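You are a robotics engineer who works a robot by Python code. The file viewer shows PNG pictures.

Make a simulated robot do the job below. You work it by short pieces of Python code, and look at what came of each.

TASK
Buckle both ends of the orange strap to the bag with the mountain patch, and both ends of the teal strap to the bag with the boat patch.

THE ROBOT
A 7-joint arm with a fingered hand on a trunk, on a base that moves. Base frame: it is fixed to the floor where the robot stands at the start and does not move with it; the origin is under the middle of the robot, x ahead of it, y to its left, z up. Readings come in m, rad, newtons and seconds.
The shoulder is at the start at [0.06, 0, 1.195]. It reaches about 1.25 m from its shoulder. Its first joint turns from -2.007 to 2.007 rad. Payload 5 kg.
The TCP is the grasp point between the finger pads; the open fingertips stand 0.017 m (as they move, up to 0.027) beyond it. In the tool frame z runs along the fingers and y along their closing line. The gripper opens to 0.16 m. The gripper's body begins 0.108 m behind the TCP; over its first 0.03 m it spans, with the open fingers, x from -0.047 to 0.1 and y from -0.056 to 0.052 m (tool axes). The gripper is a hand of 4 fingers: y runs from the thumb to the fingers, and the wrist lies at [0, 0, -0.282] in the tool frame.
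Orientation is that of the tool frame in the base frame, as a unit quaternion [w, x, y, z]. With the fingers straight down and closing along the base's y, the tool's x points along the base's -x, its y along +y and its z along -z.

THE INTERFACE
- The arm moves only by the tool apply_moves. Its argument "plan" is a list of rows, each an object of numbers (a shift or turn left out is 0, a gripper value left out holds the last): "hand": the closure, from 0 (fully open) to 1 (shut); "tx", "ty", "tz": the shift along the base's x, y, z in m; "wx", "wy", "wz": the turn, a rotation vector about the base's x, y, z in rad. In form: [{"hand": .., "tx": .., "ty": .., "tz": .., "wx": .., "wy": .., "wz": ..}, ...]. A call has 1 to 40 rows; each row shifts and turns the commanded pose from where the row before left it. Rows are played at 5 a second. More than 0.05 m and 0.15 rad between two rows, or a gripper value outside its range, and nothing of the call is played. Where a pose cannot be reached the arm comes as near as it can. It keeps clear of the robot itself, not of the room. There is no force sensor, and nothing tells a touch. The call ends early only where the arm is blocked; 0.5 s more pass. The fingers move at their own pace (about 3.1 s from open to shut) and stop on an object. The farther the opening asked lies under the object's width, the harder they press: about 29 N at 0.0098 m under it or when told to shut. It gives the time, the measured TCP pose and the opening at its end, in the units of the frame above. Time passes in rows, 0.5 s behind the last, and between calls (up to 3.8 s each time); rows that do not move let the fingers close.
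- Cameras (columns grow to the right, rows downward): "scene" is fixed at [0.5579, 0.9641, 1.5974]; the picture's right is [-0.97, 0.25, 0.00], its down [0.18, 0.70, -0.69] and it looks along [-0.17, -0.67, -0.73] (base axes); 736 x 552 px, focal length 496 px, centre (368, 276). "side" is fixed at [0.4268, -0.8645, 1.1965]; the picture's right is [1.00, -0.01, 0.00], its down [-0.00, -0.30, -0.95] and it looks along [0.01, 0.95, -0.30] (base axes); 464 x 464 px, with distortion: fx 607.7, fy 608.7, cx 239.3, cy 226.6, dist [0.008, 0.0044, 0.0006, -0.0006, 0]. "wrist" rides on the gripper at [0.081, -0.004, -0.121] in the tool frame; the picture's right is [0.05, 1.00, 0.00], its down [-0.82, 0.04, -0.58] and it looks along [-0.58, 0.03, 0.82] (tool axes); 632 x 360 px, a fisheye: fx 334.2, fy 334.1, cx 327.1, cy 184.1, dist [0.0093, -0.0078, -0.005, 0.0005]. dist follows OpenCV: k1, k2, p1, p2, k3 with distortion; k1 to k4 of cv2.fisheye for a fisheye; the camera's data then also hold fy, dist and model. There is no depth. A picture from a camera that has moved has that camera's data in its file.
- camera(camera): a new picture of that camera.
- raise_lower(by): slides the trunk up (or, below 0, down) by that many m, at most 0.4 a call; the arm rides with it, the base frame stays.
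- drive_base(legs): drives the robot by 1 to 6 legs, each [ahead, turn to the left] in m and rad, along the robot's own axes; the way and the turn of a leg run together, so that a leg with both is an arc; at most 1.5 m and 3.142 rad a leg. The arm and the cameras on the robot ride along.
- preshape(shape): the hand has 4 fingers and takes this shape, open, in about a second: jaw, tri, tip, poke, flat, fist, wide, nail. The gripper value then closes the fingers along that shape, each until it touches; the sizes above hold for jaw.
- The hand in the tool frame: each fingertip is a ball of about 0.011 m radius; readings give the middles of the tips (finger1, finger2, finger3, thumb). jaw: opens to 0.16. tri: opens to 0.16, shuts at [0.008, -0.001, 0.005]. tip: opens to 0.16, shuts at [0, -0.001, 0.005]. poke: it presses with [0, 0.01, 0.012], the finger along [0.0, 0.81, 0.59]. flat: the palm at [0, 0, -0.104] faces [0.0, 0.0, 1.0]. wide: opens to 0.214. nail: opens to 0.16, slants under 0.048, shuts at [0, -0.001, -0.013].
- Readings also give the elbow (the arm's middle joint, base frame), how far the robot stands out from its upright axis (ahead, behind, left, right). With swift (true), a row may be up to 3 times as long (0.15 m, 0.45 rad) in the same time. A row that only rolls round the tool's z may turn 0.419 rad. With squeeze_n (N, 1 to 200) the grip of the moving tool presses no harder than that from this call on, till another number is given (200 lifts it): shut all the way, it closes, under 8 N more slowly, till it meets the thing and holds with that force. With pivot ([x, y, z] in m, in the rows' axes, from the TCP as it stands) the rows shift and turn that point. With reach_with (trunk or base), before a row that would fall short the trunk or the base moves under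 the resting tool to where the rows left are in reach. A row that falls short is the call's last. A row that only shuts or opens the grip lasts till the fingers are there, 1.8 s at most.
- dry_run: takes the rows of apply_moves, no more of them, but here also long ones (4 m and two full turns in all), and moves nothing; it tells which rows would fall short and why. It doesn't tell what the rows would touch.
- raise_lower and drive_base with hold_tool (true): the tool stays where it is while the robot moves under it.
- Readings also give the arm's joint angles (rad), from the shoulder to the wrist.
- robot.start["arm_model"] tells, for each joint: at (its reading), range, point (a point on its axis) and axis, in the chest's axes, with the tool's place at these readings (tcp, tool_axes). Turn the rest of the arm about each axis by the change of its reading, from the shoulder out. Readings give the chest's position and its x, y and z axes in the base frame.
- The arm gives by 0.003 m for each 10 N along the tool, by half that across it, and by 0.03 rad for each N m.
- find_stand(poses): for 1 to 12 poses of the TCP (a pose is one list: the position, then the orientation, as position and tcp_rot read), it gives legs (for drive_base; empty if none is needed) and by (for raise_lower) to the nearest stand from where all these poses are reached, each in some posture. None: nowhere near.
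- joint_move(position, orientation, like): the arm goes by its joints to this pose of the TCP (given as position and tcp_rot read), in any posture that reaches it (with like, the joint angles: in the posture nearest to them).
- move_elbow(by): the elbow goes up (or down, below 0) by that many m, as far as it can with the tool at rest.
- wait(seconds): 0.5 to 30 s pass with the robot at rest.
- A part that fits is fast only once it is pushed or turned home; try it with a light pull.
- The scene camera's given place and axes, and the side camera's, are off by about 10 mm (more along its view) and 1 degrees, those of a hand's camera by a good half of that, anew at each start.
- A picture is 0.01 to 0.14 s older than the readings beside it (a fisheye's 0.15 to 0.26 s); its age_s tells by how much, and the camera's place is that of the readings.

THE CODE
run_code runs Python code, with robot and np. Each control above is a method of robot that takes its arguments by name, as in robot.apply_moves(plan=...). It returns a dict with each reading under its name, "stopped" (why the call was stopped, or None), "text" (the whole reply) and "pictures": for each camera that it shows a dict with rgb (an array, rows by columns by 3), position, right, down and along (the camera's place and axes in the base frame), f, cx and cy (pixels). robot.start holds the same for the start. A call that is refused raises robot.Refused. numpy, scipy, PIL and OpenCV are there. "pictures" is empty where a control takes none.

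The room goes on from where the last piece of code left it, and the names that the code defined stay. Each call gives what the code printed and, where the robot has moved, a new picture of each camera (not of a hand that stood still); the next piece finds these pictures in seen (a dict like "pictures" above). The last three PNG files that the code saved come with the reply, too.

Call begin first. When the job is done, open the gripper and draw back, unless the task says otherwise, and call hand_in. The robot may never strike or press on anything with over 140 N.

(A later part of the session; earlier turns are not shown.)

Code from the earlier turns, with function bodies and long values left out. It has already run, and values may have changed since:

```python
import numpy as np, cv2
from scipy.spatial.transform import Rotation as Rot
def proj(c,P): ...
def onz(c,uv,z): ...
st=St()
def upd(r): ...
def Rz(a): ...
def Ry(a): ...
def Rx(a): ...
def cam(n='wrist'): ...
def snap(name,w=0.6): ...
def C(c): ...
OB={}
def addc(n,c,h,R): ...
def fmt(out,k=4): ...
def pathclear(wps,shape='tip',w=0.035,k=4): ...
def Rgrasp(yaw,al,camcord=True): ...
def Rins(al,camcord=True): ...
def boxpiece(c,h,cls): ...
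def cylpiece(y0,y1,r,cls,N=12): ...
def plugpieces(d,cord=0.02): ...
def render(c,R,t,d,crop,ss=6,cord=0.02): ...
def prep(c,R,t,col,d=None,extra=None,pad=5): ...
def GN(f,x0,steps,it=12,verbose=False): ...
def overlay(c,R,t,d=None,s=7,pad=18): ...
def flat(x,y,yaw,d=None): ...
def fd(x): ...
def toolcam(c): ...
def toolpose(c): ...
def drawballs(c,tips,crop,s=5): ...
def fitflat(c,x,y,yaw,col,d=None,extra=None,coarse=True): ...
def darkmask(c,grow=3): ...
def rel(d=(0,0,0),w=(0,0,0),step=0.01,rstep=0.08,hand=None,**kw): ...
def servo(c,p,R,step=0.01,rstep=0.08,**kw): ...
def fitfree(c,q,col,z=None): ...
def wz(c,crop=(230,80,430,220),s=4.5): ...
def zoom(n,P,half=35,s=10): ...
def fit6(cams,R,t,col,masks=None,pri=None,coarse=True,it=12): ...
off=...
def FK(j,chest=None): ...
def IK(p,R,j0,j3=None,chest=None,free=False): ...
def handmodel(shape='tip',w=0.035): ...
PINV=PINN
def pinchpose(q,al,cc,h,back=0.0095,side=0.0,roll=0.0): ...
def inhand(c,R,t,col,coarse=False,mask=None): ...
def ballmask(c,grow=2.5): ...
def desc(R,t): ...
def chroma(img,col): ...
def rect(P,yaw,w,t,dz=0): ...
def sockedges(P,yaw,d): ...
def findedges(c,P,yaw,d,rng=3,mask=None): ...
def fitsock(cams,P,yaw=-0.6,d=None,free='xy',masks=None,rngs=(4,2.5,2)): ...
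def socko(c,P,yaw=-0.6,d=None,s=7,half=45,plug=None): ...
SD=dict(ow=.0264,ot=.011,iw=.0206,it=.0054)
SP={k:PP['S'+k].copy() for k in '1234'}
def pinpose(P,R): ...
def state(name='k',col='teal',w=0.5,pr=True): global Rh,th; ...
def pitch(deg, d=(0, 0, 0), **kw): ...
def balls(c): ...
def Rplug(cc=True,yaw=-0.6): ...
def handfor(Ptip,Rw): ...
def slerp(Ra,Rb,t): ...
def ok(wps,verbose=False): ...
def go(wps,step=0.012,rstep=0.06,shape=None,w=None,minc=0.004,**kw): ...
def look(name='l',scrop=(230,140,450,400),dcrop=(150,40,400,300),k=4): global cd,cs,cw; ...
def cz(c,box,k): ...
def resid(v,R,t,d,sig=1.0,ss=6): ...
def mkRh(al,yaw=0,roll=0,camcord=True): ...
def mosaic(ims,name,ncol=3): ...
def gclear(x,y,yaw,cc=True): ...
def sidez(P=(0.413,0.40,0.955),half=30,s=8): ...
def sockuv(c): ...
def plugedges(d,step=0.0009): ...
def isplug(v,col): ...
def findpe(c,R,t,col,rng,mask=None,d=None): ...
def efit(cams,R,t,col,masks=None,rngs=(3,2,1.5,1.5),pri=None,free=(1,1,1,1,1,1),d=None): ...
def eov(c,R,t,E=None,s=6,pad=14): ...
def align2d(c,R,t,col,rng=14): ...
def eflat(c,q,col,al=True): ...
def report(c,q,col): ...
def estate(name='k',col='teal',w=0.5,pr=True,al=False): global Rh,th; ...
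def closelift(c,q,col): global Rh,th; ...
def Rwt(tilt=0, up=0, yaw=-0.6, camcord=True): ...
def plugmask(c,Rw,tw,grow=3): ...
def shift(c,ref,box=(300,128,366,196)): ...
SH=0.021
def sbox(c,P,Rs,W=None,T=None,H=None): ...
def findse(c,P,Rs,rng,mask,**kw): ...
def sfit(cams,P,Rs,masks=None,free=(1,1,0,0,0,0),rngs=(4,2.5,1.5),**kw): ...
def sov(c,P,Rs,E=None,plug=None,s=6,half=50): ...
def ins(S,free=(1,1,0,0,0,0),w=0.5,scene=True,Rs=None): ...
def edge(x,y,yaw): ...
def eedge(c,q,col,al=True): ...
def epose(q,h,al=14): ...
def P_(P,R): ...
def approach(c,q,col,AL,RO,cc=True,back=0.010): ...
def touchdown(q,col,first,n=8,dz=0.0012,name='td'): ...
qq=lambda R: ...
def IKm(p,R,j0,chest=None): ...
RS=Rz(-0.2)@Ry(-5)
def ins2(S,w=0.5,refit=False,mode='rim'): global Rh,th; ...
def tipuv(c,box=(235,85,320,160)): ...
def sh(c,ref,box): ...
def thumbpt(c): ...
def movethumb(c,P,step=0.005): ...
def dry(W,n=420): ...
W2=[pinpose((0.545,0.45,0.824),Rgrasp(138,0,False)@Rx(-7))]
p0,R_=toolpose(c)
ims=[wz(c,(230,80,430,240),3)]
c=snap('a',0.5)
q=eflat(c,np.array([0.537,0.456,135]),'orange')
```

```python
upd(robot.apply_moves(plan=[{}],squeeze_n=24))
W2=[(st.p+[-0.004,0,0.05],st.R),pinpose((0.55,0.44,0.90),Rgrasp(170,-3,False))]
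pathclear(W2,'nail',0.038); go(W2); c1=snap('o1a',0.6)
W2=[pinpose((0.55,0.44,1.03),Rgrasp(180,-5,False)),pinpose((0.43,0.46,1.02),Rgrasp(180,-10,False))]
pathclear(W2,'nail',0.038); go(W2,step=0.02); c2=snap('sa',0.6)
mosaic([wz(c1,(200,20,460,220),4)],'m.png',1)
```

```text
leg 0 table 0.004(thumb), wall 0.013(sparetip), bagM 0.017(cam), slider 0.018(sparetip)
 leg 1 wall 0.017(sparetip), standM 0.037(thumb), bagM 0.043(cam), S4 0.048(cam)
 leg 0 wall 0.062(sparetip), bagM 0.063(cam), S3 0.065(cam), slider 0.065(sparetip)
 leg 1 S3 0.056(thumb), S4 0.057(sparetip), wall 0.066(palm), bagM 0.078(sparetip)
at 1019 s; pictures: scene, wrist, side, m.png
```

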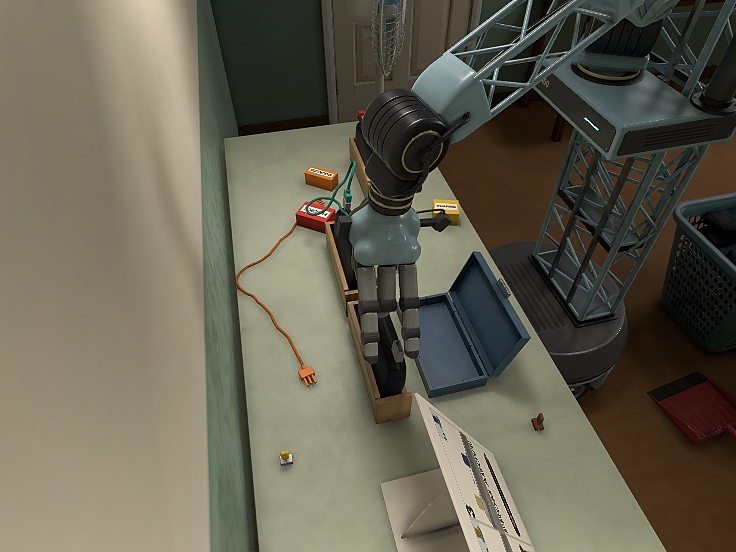

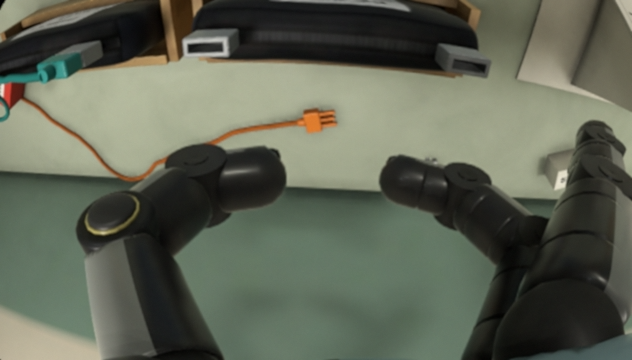

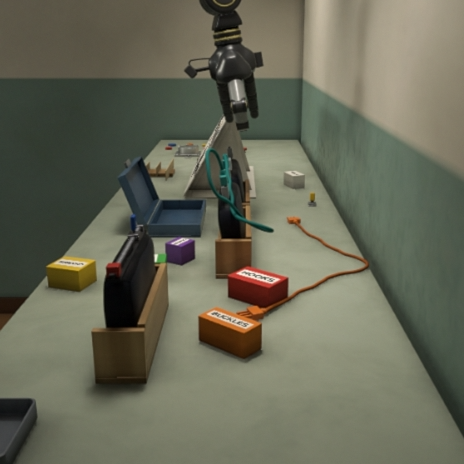

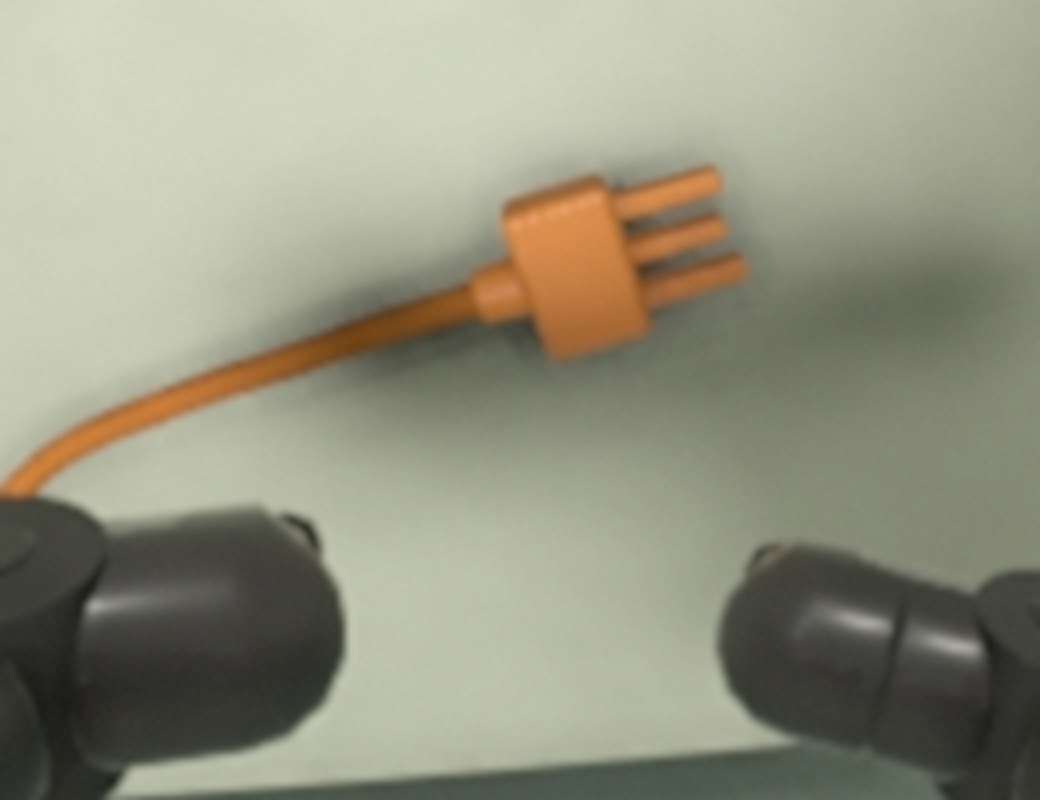

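```python
P=onz(C(c1),(200+630/4,20+255/4),0.805); print(P)
q=eflat(c1,np.r_[P[:2],100],'orange'); print(q); qO1=q[0]
R_,t_,rms,n=efit([C(c1),C(c2)],*flat(*qO1),'orange'); print(t_,R_[:,1],R_[:,2],rms,n)
W2=[pinpose((0.365,0.46,1.00),Rgrasp(180,-15,False))]
pathclear(W2,'nail',0.038); go(W2,step=0.02); c3=snap('sb',0.6)
W2=[pinpose((0.335,0.465,0.96),Rgrasp(180,-30,False))]
pathclear(W2,'nail',0.038); go(W2,step=0.02); c4=snap('sc',0.6)
print(SD,SP)
ims=[]
for S in [(0.401,0.391,0.956),(0.402,0.537,0.956)]:
    for cc in (c2,c3,c4):
        P,Rs,res,n=sfit([C(cc)],S,RS,[ballmask(cc)],rngs=(6,4,2.5,1.5)); print(P,res,n)
    P,Rs,res,n=sfit([C(c2),C(c3),C(c4)],S,RS,[ballmask(x) for x in (c2,c3,c4)],free=(1,1,1,0,1,1),rngs=(6,4,2.5,1.5)); print('all',P,Rot.from_matrix(Rs).as_euler('xyz',degrees=True),res,n)
    ims+=[sov(C(cc),P,Rs,None,None) for cc in (c2,c3,c4)]
mosaic(ims,'m.png',3)
```

```text
[0.5484 0.4538 0.805 ]
(array([  0.5477,   0.4532, 100.4485]), 0.5287306146294519, 179)
[0.5481 0.454  0.8035] [-0.1924  0.9803  0.0455] [-0.002  -0.0468  0.9989] 0.5457051807428751 275
 leg 0 S3 0.039(thumb), S4 0.044(finger), bagM 0.061(fingertip), board 0.083(sparetip)
 leg 0 S3 0.039(thumb), S4 0.043(finger), bagM 0.045(fingertip), lid 0.061(cam)
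{'ow': 0.0264, 'ot': 0.011, 'iw': 0.0206, 'it': 0.0054} {'1': array([0.4095, 0.1466, 0.9586]), '2': array([0.4114, 0.2902, 0.9583]), '3': array([0.4121, 0.3913, 0.9591]), '4': array([0.4136, 0.5367, 0.9584])}
[0.4002 0.3907 0.956 ] 0.5026546979368078 116
[0.4002 0.3895 0.956 ] 0.200759229397395 58
[0.4083 0.3876 0.956 ] 0.6410390250813488 14
all [0.3999 0.3902 0.9557] [ 0.0201 -7.2579 -0.6985] 0.526279670885825 180
[0.4024 0.5347 0.956 ] 0.3667409003612095 100
[0.4022 0.5335 0.956 ] 0.16915960950371114 58
[0.4033 0.5397 0.956 ] 0.653742083352596 45
all [0.4025 0.534  0.9562] [-0.0145 -3.8357 -1.2374] 0.5124746824528467 188
at 1023 s; pictures: scene, wrist, side, m.png
```

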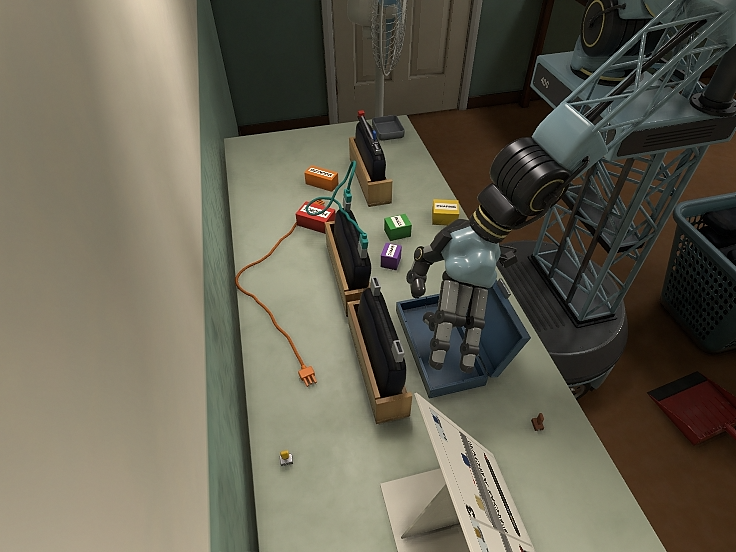

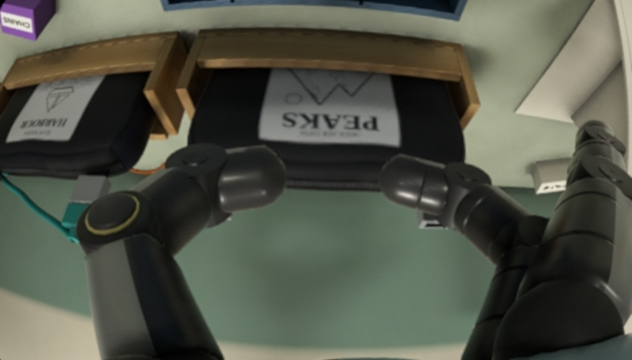

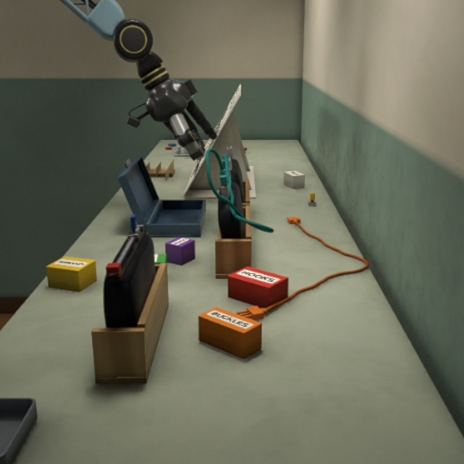

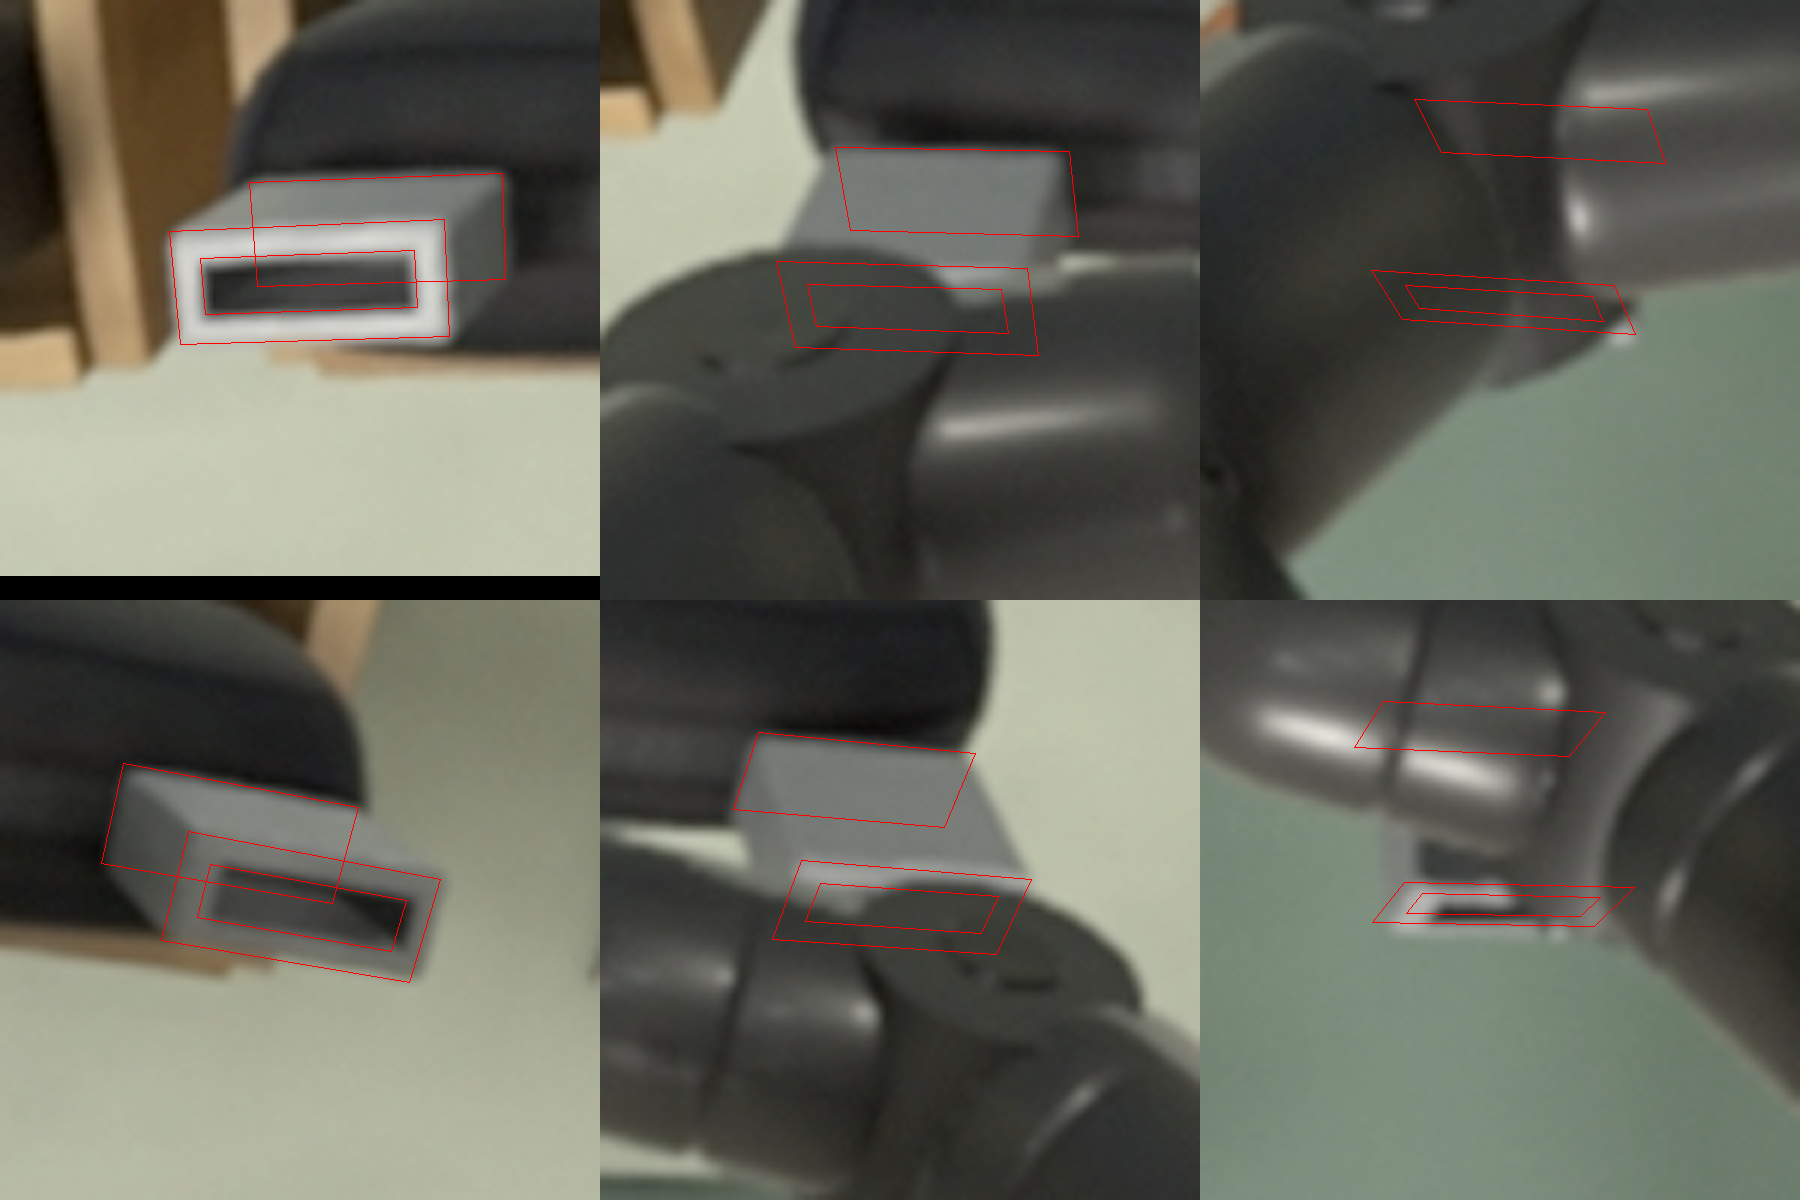

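```python
Rp=Rgrasp(179.4,-30,False)
W2=[pinpose((0.345,0.468,0.915),Rp)]
pathclear(W2+[pinpose((0.385,0.468,0.915),Rp)],'nail',0.038,k=6); go(W2,step=0.01)
def s4scene(S=(0.41,0.535,0.956)):
    s_=cam('scene'); u,v=proj(C(s_),np.array(S))[0].astype(int); return wz(s_,(u-45,v-80,u+35,v+70),4)
def sidez(S=(0.41,0.535,0.93)):
    s_=cam('side'); u,v=proj(C(s_),np.array(S))[0].astype(int); return wz(s_,(u-40,v-40,u+40,v+35),4)
ims=[s4scene()]; im2=[sidez()]
for x in (0.365,0.372,0.378):
    go([pinpose((x,0.468,0.915),Rp)],step=0.003); c=snap('a',0.5); ims.append(s4scene()); im2.append(sidez()); print(x,(toolpose(c)[0]+toolpose(c)[1]@PINV),c['tips'][[1,3]])
mosaic(ims+im2,'m.png',4)
```

```text
leg 0 bagM 0.014(sparetip), lid 0.022(cam), S4 0.027(spare), S3 0.039(thumb), standM 0.046(fingertip), case 0.070(sparetip)
 leg 1 bagM -0.014(thumbtip), S4 -0.004(spare), S3 0.002(thumb), lid 0.022(cam), standM 0.030(sparetip), bagB 0.064(thumb)
0.365 [0.367  0.4671 0.9163] [[ 0.0003  0.0298 -0.0111]
 [ 0.0001 -0.0318 -0.0131]]
0.372 [0.3713 0.4668 0.9158] [[ 0.0003  0.0298 -0.0111]
 [ 0.0001 -0.0318 -0.0131]]
0.378 [0.3766 0.468  0.9168] [[ 0.0003  0.0298 -0.0111]
 [ 0.0001 -0.0318 -0.0131]]
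at 1030 s; pictures: scene, wrist, side, m.png
```

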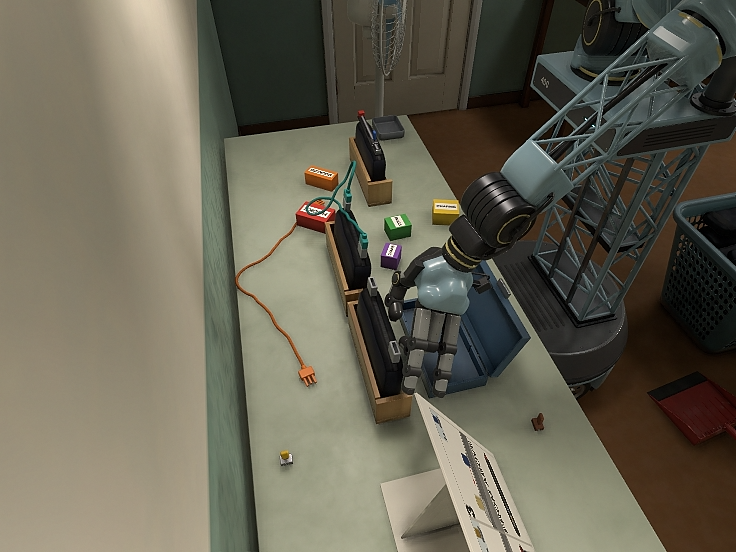

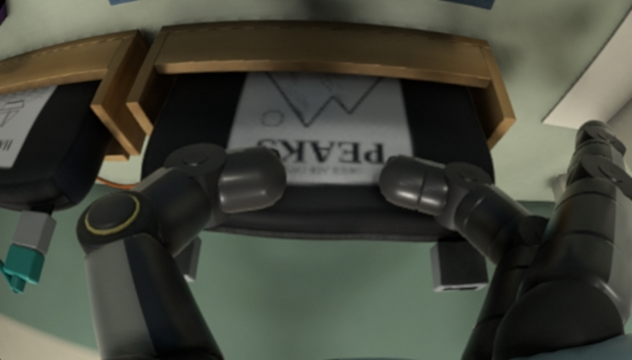

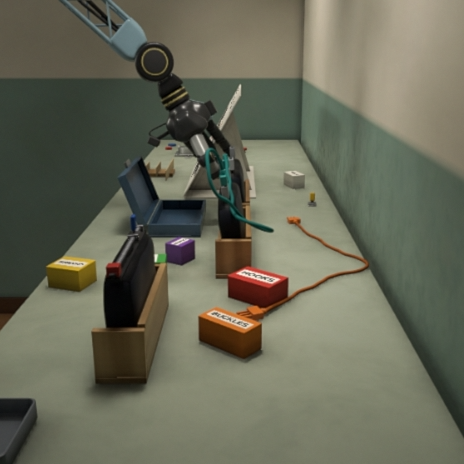

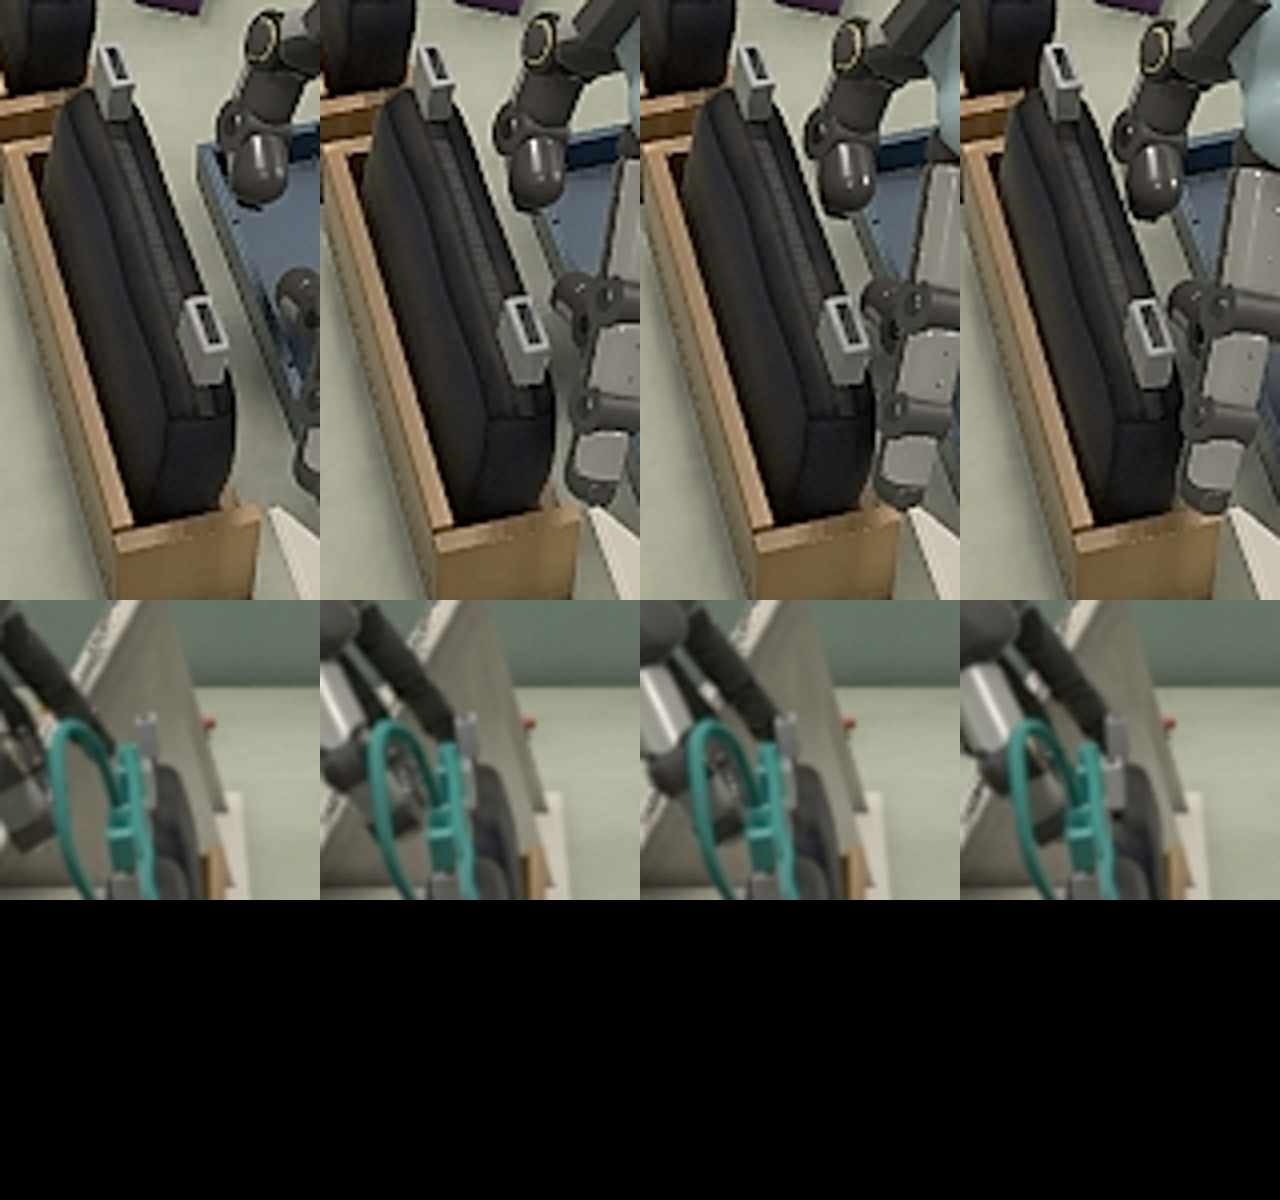

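```python
ims=[]; im2=[]
for x in (0.384,0.389,0.393):
    go([pinpose((x,0.468,0.915),Rp)],step=0.002); c=snap('a',0.5); ims.append(s4scene()); im2.append(sidez()); print(x,(toolpose(c)[0]+toolpose(c)[1]@PINV),c['tips'][[1,3]])
go([pinpose((0.372,0.468,0.915),Rp)],step=0.002); c=snap('a',0.5); ims.append(s4scene()); im2.append(sidez())
mosaic(ims+im2,'m.png',4)
```

```text
0.384 [0.3834 0.4656 0.9175] [[ 0.0005  0.0301 -0.0109]
 [ 0.0001 -0.0318 -0.0131]]
0.389 [0.3861 0.4662 0.9162] [[-0.0003  0.0304 -0.012 ]
 [ 0.0001 -0.0318 -0.0131]]
0.393 [0.3864 0.466  0.9162] [[-0.0003  0.0304 -0.012 ]
 [ 0.0001 -0.0318 -0.0131]]
at 1037 s; pictures: scene, wrist, side, m.png
```

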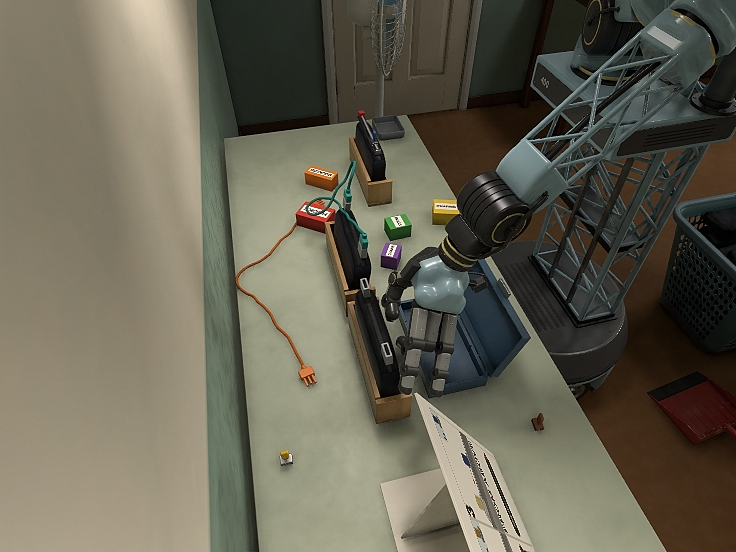

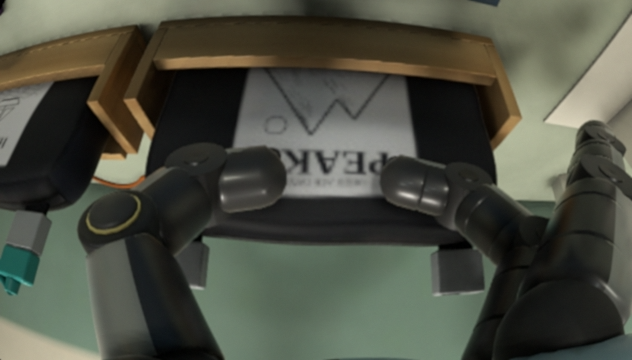

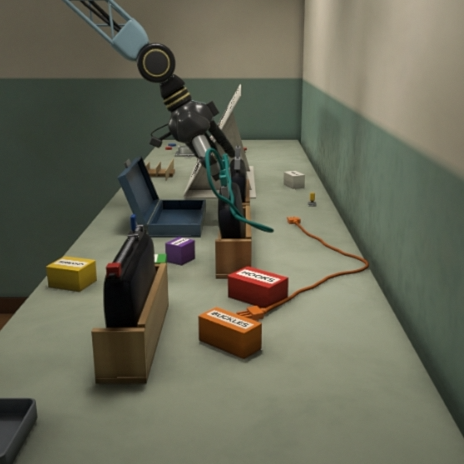

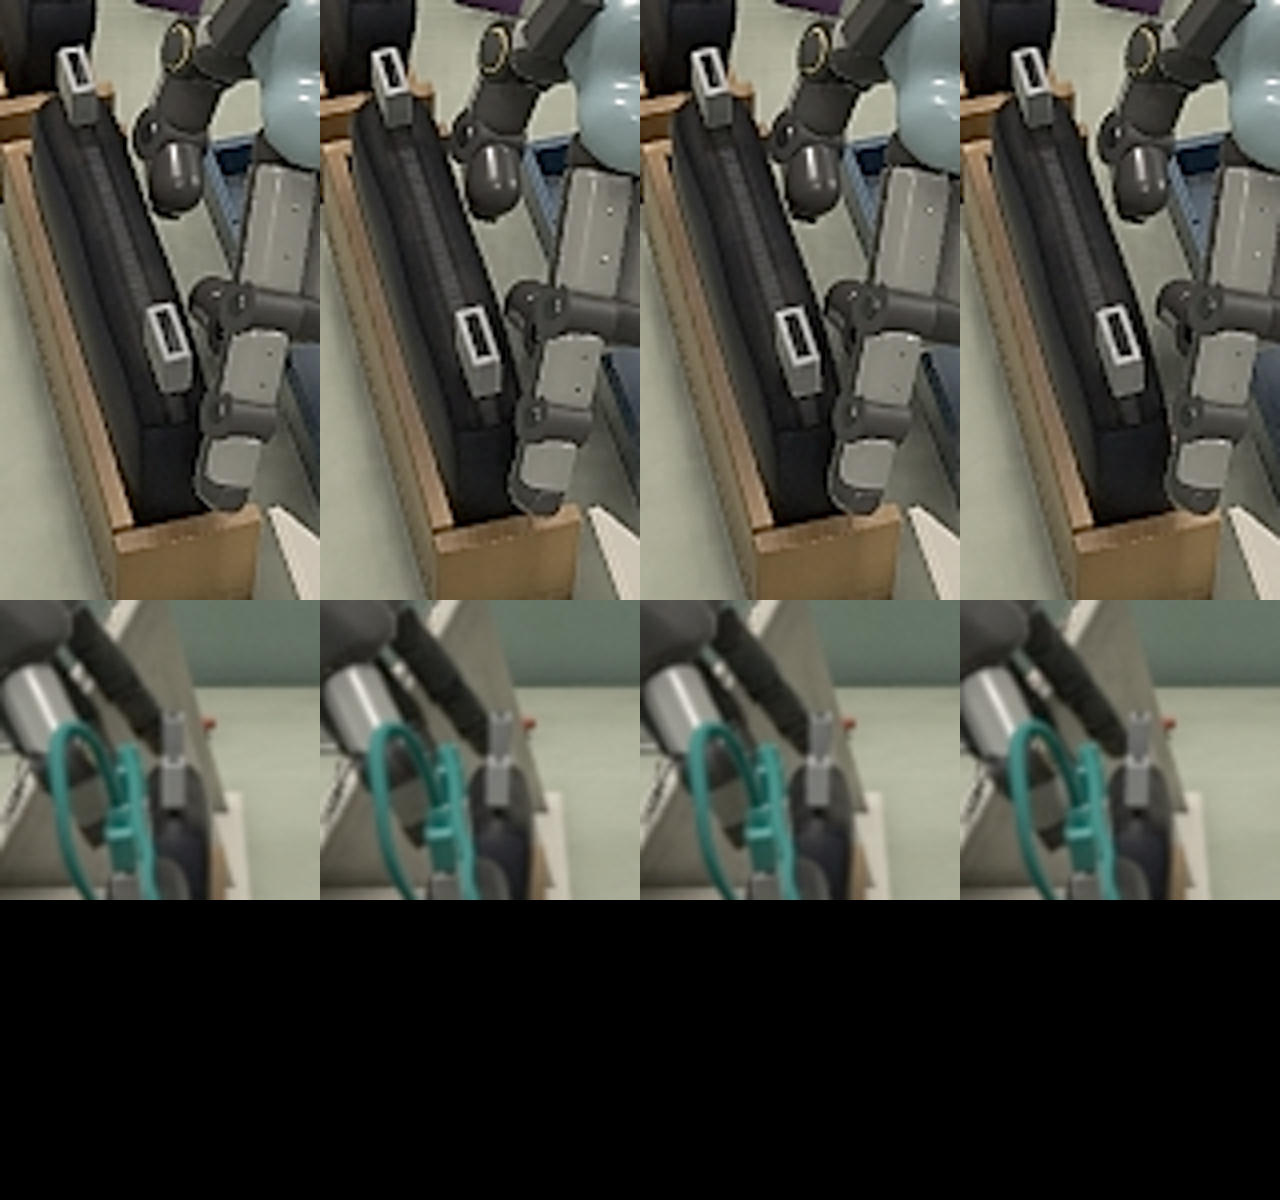

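```python
go([pinpose((0.35,0.468,0.93),Rp),pinpose((0.36,0.468,1.0),Rp)],step=0.015)
V={}
def viewat(S,pitch,name,dist=0.045):
    R=Rgrasp(179.4,pitch,False); P=np.array(S)+R[:,2]*(-dist)-R[:,0]*0.015
    return [pinpose(P,R)]
for nm,S in (('3',(0.42,0.390,0.957)),('4',(0.421,0.535,0.957))):
    V[nm]=[]
    for pitch in ((-35,-5) if nm=='3' else (-5,-35)):
        W2=viewat(S,pitch,nm); pathclear(W2,'nail',0.038,k=3); go(W2,step=0.02); V[nm].append(snap('s'+nm,0.6))
RS=Rz(-0.6)@Ry(2); ims=[]; SN={}
for nm,S in (('3',(0.42,0.390,0.957)),('4',(0.421,0.535,0.957))):
    cs_=[C(x) for x in V[nm]]; ms=[ballmask(x) for x in V[nm]]
    P,Rs,res,n=sfit(cs_,S,RS,ms,free=(1,1,1,0,0,0),rngs=(8,5,2.5,1.5))
    P,Rs,res,n=sfit(cs_,P,RS,ms,free=(1,1,1,0,1,1),rngs=(2.5,1.5)); print('sil',P,Rot.from_matrix(Rs).as_euler('xyz',degrees=True),res,n)
    print('rim',fitsock(cs_,P,free='xyza',masks=ms,rngs=(3,2,1.5)))
    SN[nm]=(P,Rs); ims+=[sov(x,P,Rs,None,None) for x in cs_]
mosaic(ims,'m.png',2)
```

```text
leg 0 S4 0.022(sparetip), S2 0.024(thumb), S3 0.032(thumbtip)
 leg 0 S4 0.022(sparetip), S2 0.024(thumb), S3 0.036(fingertip)
 leg 0 board 0.013(sparetip), S2 0.030(thumb), S4 0.034(sparetip)
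 leg 0 board 0.009(sparetip), S4 0.036(fingertip), bagM 0.061(fingertip)
sil [0.4219 0.3909 0.9576] [-0.0551  7.0772 -0.5494] 0.6099786794692575 192
rim (array([0.4209, 0.3908, 0.959 ]), np.float64(-1.2310735130860675), {'ow': np.float64(0.0264), 'ot': np.float64(0.011), 'iw': np.float64(0.0206), 'it': np.float64(0.0054)}, np.float64(0.32221768710625265), 70)
sil [0.4211 0.534  0.9579] [-0.0066  3.7525  0.1628] 0.46997253341407863 238
rim (array([0.4204, 0.534 , 0.9596]), np.float64(-1.248226729145491), {'ow': np.float64(0.0264), 'ot': np.float64(0.011), 'iw': np.float64(0.0206), 'it': np.float64(0.0054)}, np.float64(0.21371152516825753), 72)
at 1049 s; pictures: scene, wrist, side, m.png
```

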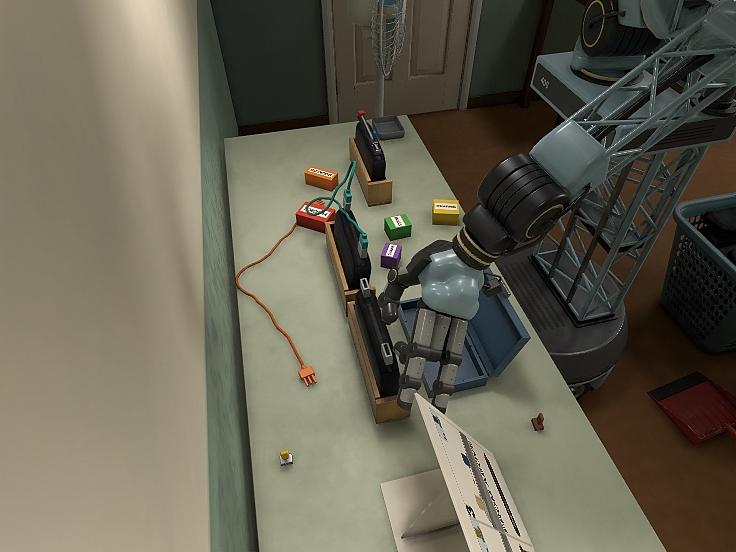

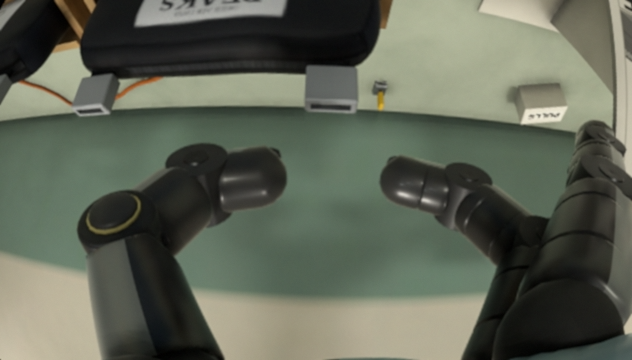

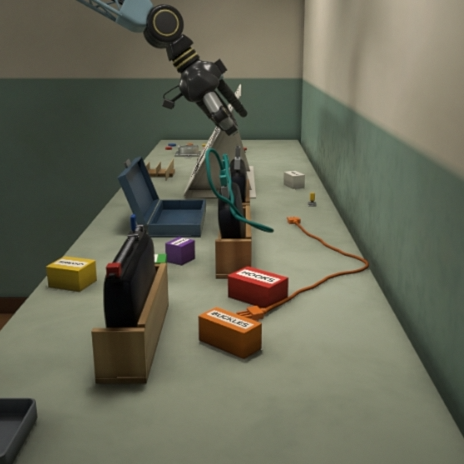

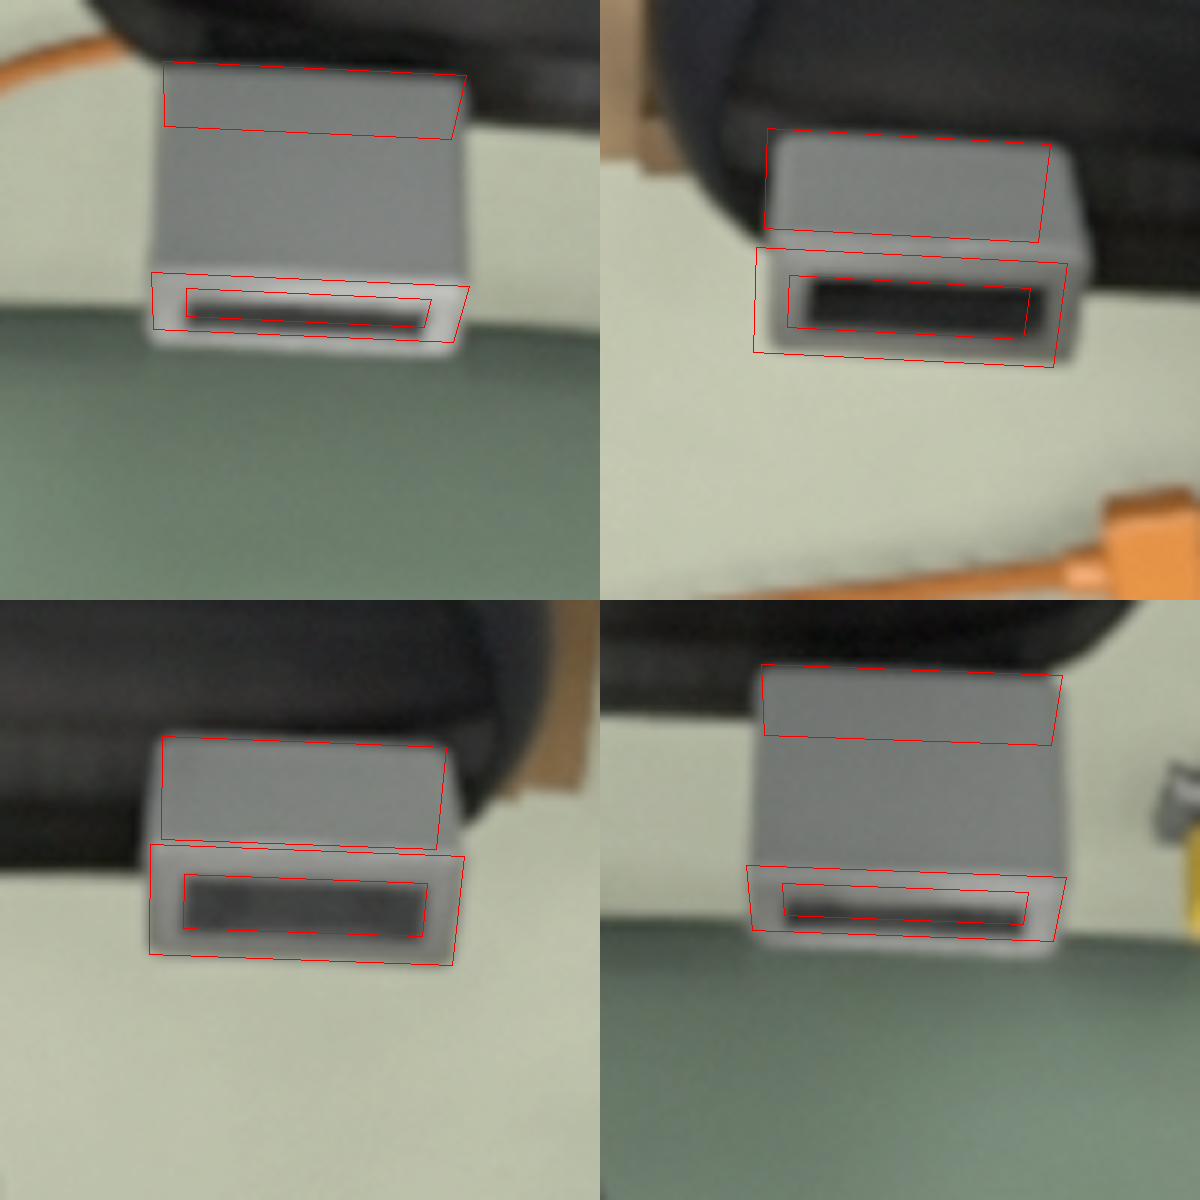

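```python
S3=np.array([0.421,0.391,0.959]); S4=np.array([0.4205,0.534,0.9595]); RS=Rz(-0.6)@Ry(3)
for k,S in (('S3',S3),('S4',S4)): OB[k]=(S-[0.001,0,0.014],OB[k][1],OB[k][2])
OB['bagM']=(np.array([0.418,0.464,0.865]),OB['bagM'][1],OB['bagM'][2])
upd(robot.apply_moves(plan=[{'hand':0.86}],squeeze_n=24))
W2=[pinpose((0.41,0.525,1.03),Rins(30,False)),pinpose((0.42,0.534,1.01),Rins(11,False)),pinpose((0.422,0.534,0.992),Rins(9,False))]
pathclear(W2+[pinpose((0.421,0.534,0.9705),Rins(9,False))],'nail',0.022,k=5)
go(W2,step=0.012); c=snap('r',0.6); print(st.r['joint angles'],st.r['elbow'],st.r['fingertips'])
s_=cam('side'); mosaic([wz(s_,(40,60,280,240),5)],'m.png',1)
```

```text
leg 0 board 0.007(sparetip), S4 0.032(thumbtip), bagM 0.060(fingertip), S3 0.083(thumb), boardsup 0.086(sparetip)
 leg 1 board 0.014(sparetip), S4 0.041(thumbtip), bagM 0.061(sparein), lid 0.071(wrist), S3 0.078(thumb)
 leg 2 board 0.014(sparetip), S4 0.023(thumbtip), lid 0.045(wrist), bagM 0.045(sparein), S3 0.066(thumb)
 leg 3 S4 0.004(thumbtip), board 0.020(sparetip), lid 0.025(wrist), bagM 0.029(thumb), case 0.053(cam)
[-1.742, 1.74, -1.414, 1.712, -2.04, -0.03, 2.238] [-0.2989, 0.4903, 1.1043] [[0.0299, 0.1255, -0.0153], [0.0001, 0.0221, -0.0121], [-0.0305, 0.124, -0.0139], [0.0, -0.0243, -0.0144]]
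at 1055 s; pictures: scene, wrist, side, m.png
```

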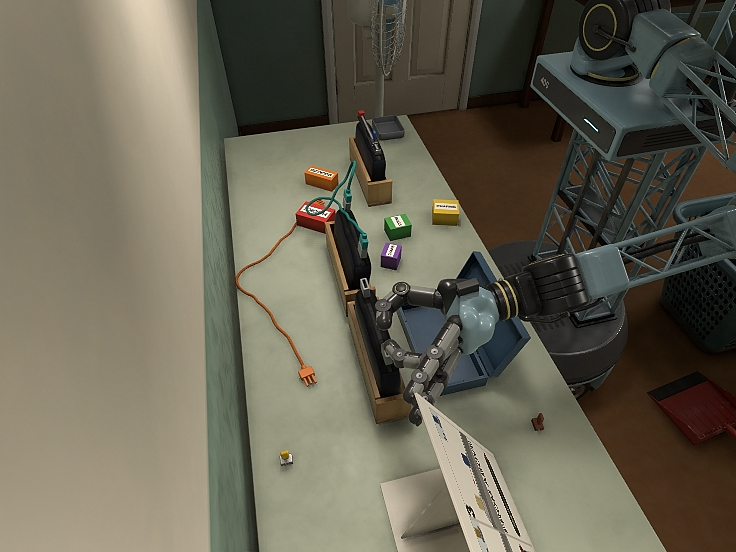

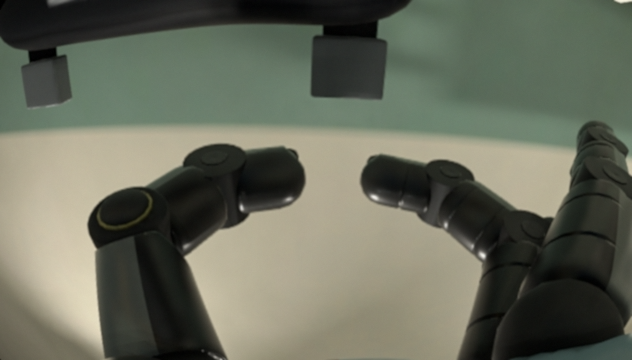

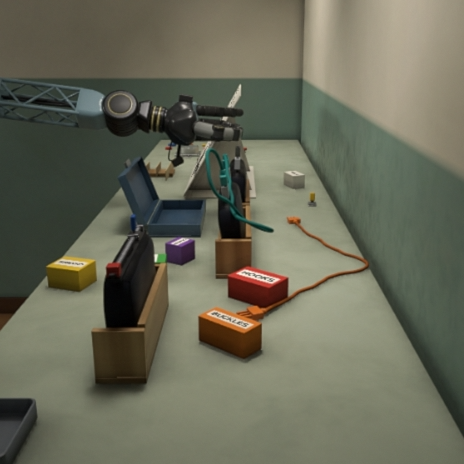

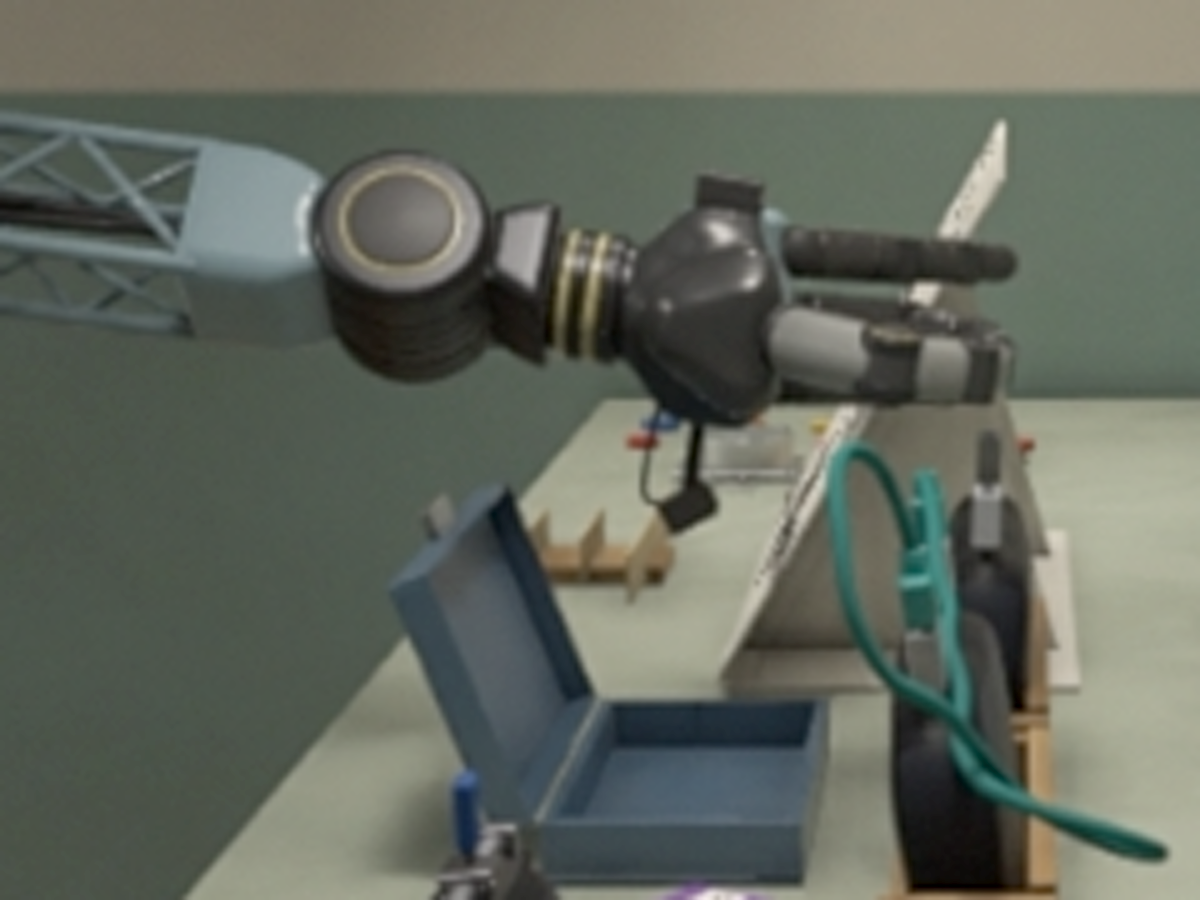

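```python
print(SH)
def rep(c,S):
    p0,R_=toolpose(c); P,Rs,res,n=sfit([C(c)],S,RS,[ballmask(c)],free=(1,1,1,0,0,0),rngs=(8,5,2.5,1.5))
    print('pinch',(p0+R_@PINV).round(4),'tcp diff',((c['tp']-p0)*1e3).round(1),'err deg',(Rot.from_matrix(R_@Rins(9,False).T).as_rotvec()*57.3).round(2),'sock',P,'b %.2f res %.2f n %d'%(sfit.b,res,n)); return sov(C(c),P,Rs,sfit.E[0],None)
ims=[rep(c,S4+[0,0.003,0])]; Vr=[c]
for dd in ((0,0.004,-0.006),(-0.012,0,0),(0.022,0,0),(-0.01,0,0)):
    rel(dd,step=0.004); c=snap('r',0.6); Vr.append(c); ims.append(rep(c,S4+[0,0.003,0]))
mosaic(ims,'m.png',3)
```

```text
0.021
pinch [0.42   0.5326 0.9927] tcp diff [ 1.5  1.5 -0.1] err deg [ 0.2  -0.19 -0.02] sock [0.4359 0.5373 0.9578] b -0.00 res 0.49 n 26
pinch [0.421  0.5367 0.9867] tcp diff [0.7 0.4 0.9] err deg [ 0.12 -0.18 -0.09] sock [0.4676 0.5305 0.9614] b -0.45 res 0.25 n 51
pinch [0.4077 0.5356 0.9862] tcp diff [2.1 1.6 1. ] err deg [ 0.14 -0.12 -0.04] sock [0.4099 0.5333 0.956 ] b -2.64 res 0.30 n 94
pinch [0.4293 0.5353 0.9869] tcp diff [ 2.3  1.3 -0.3] err deg [ 0.13 -0.15 -0.08] sock [0.4211 0.5345 0.9573] b 0.58 res 0.65 n 61
pinch [0.4219 0.5365 0.9868] tcp diff [-0.   0.8  0.6] err deg [ 0.21 -0.07 -0.07] sock [0.4214 0.5351 0.9571] b 0.05 res 0.34 n 100
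at 1062 s; pictures: scene, wrist, side, m.png
```

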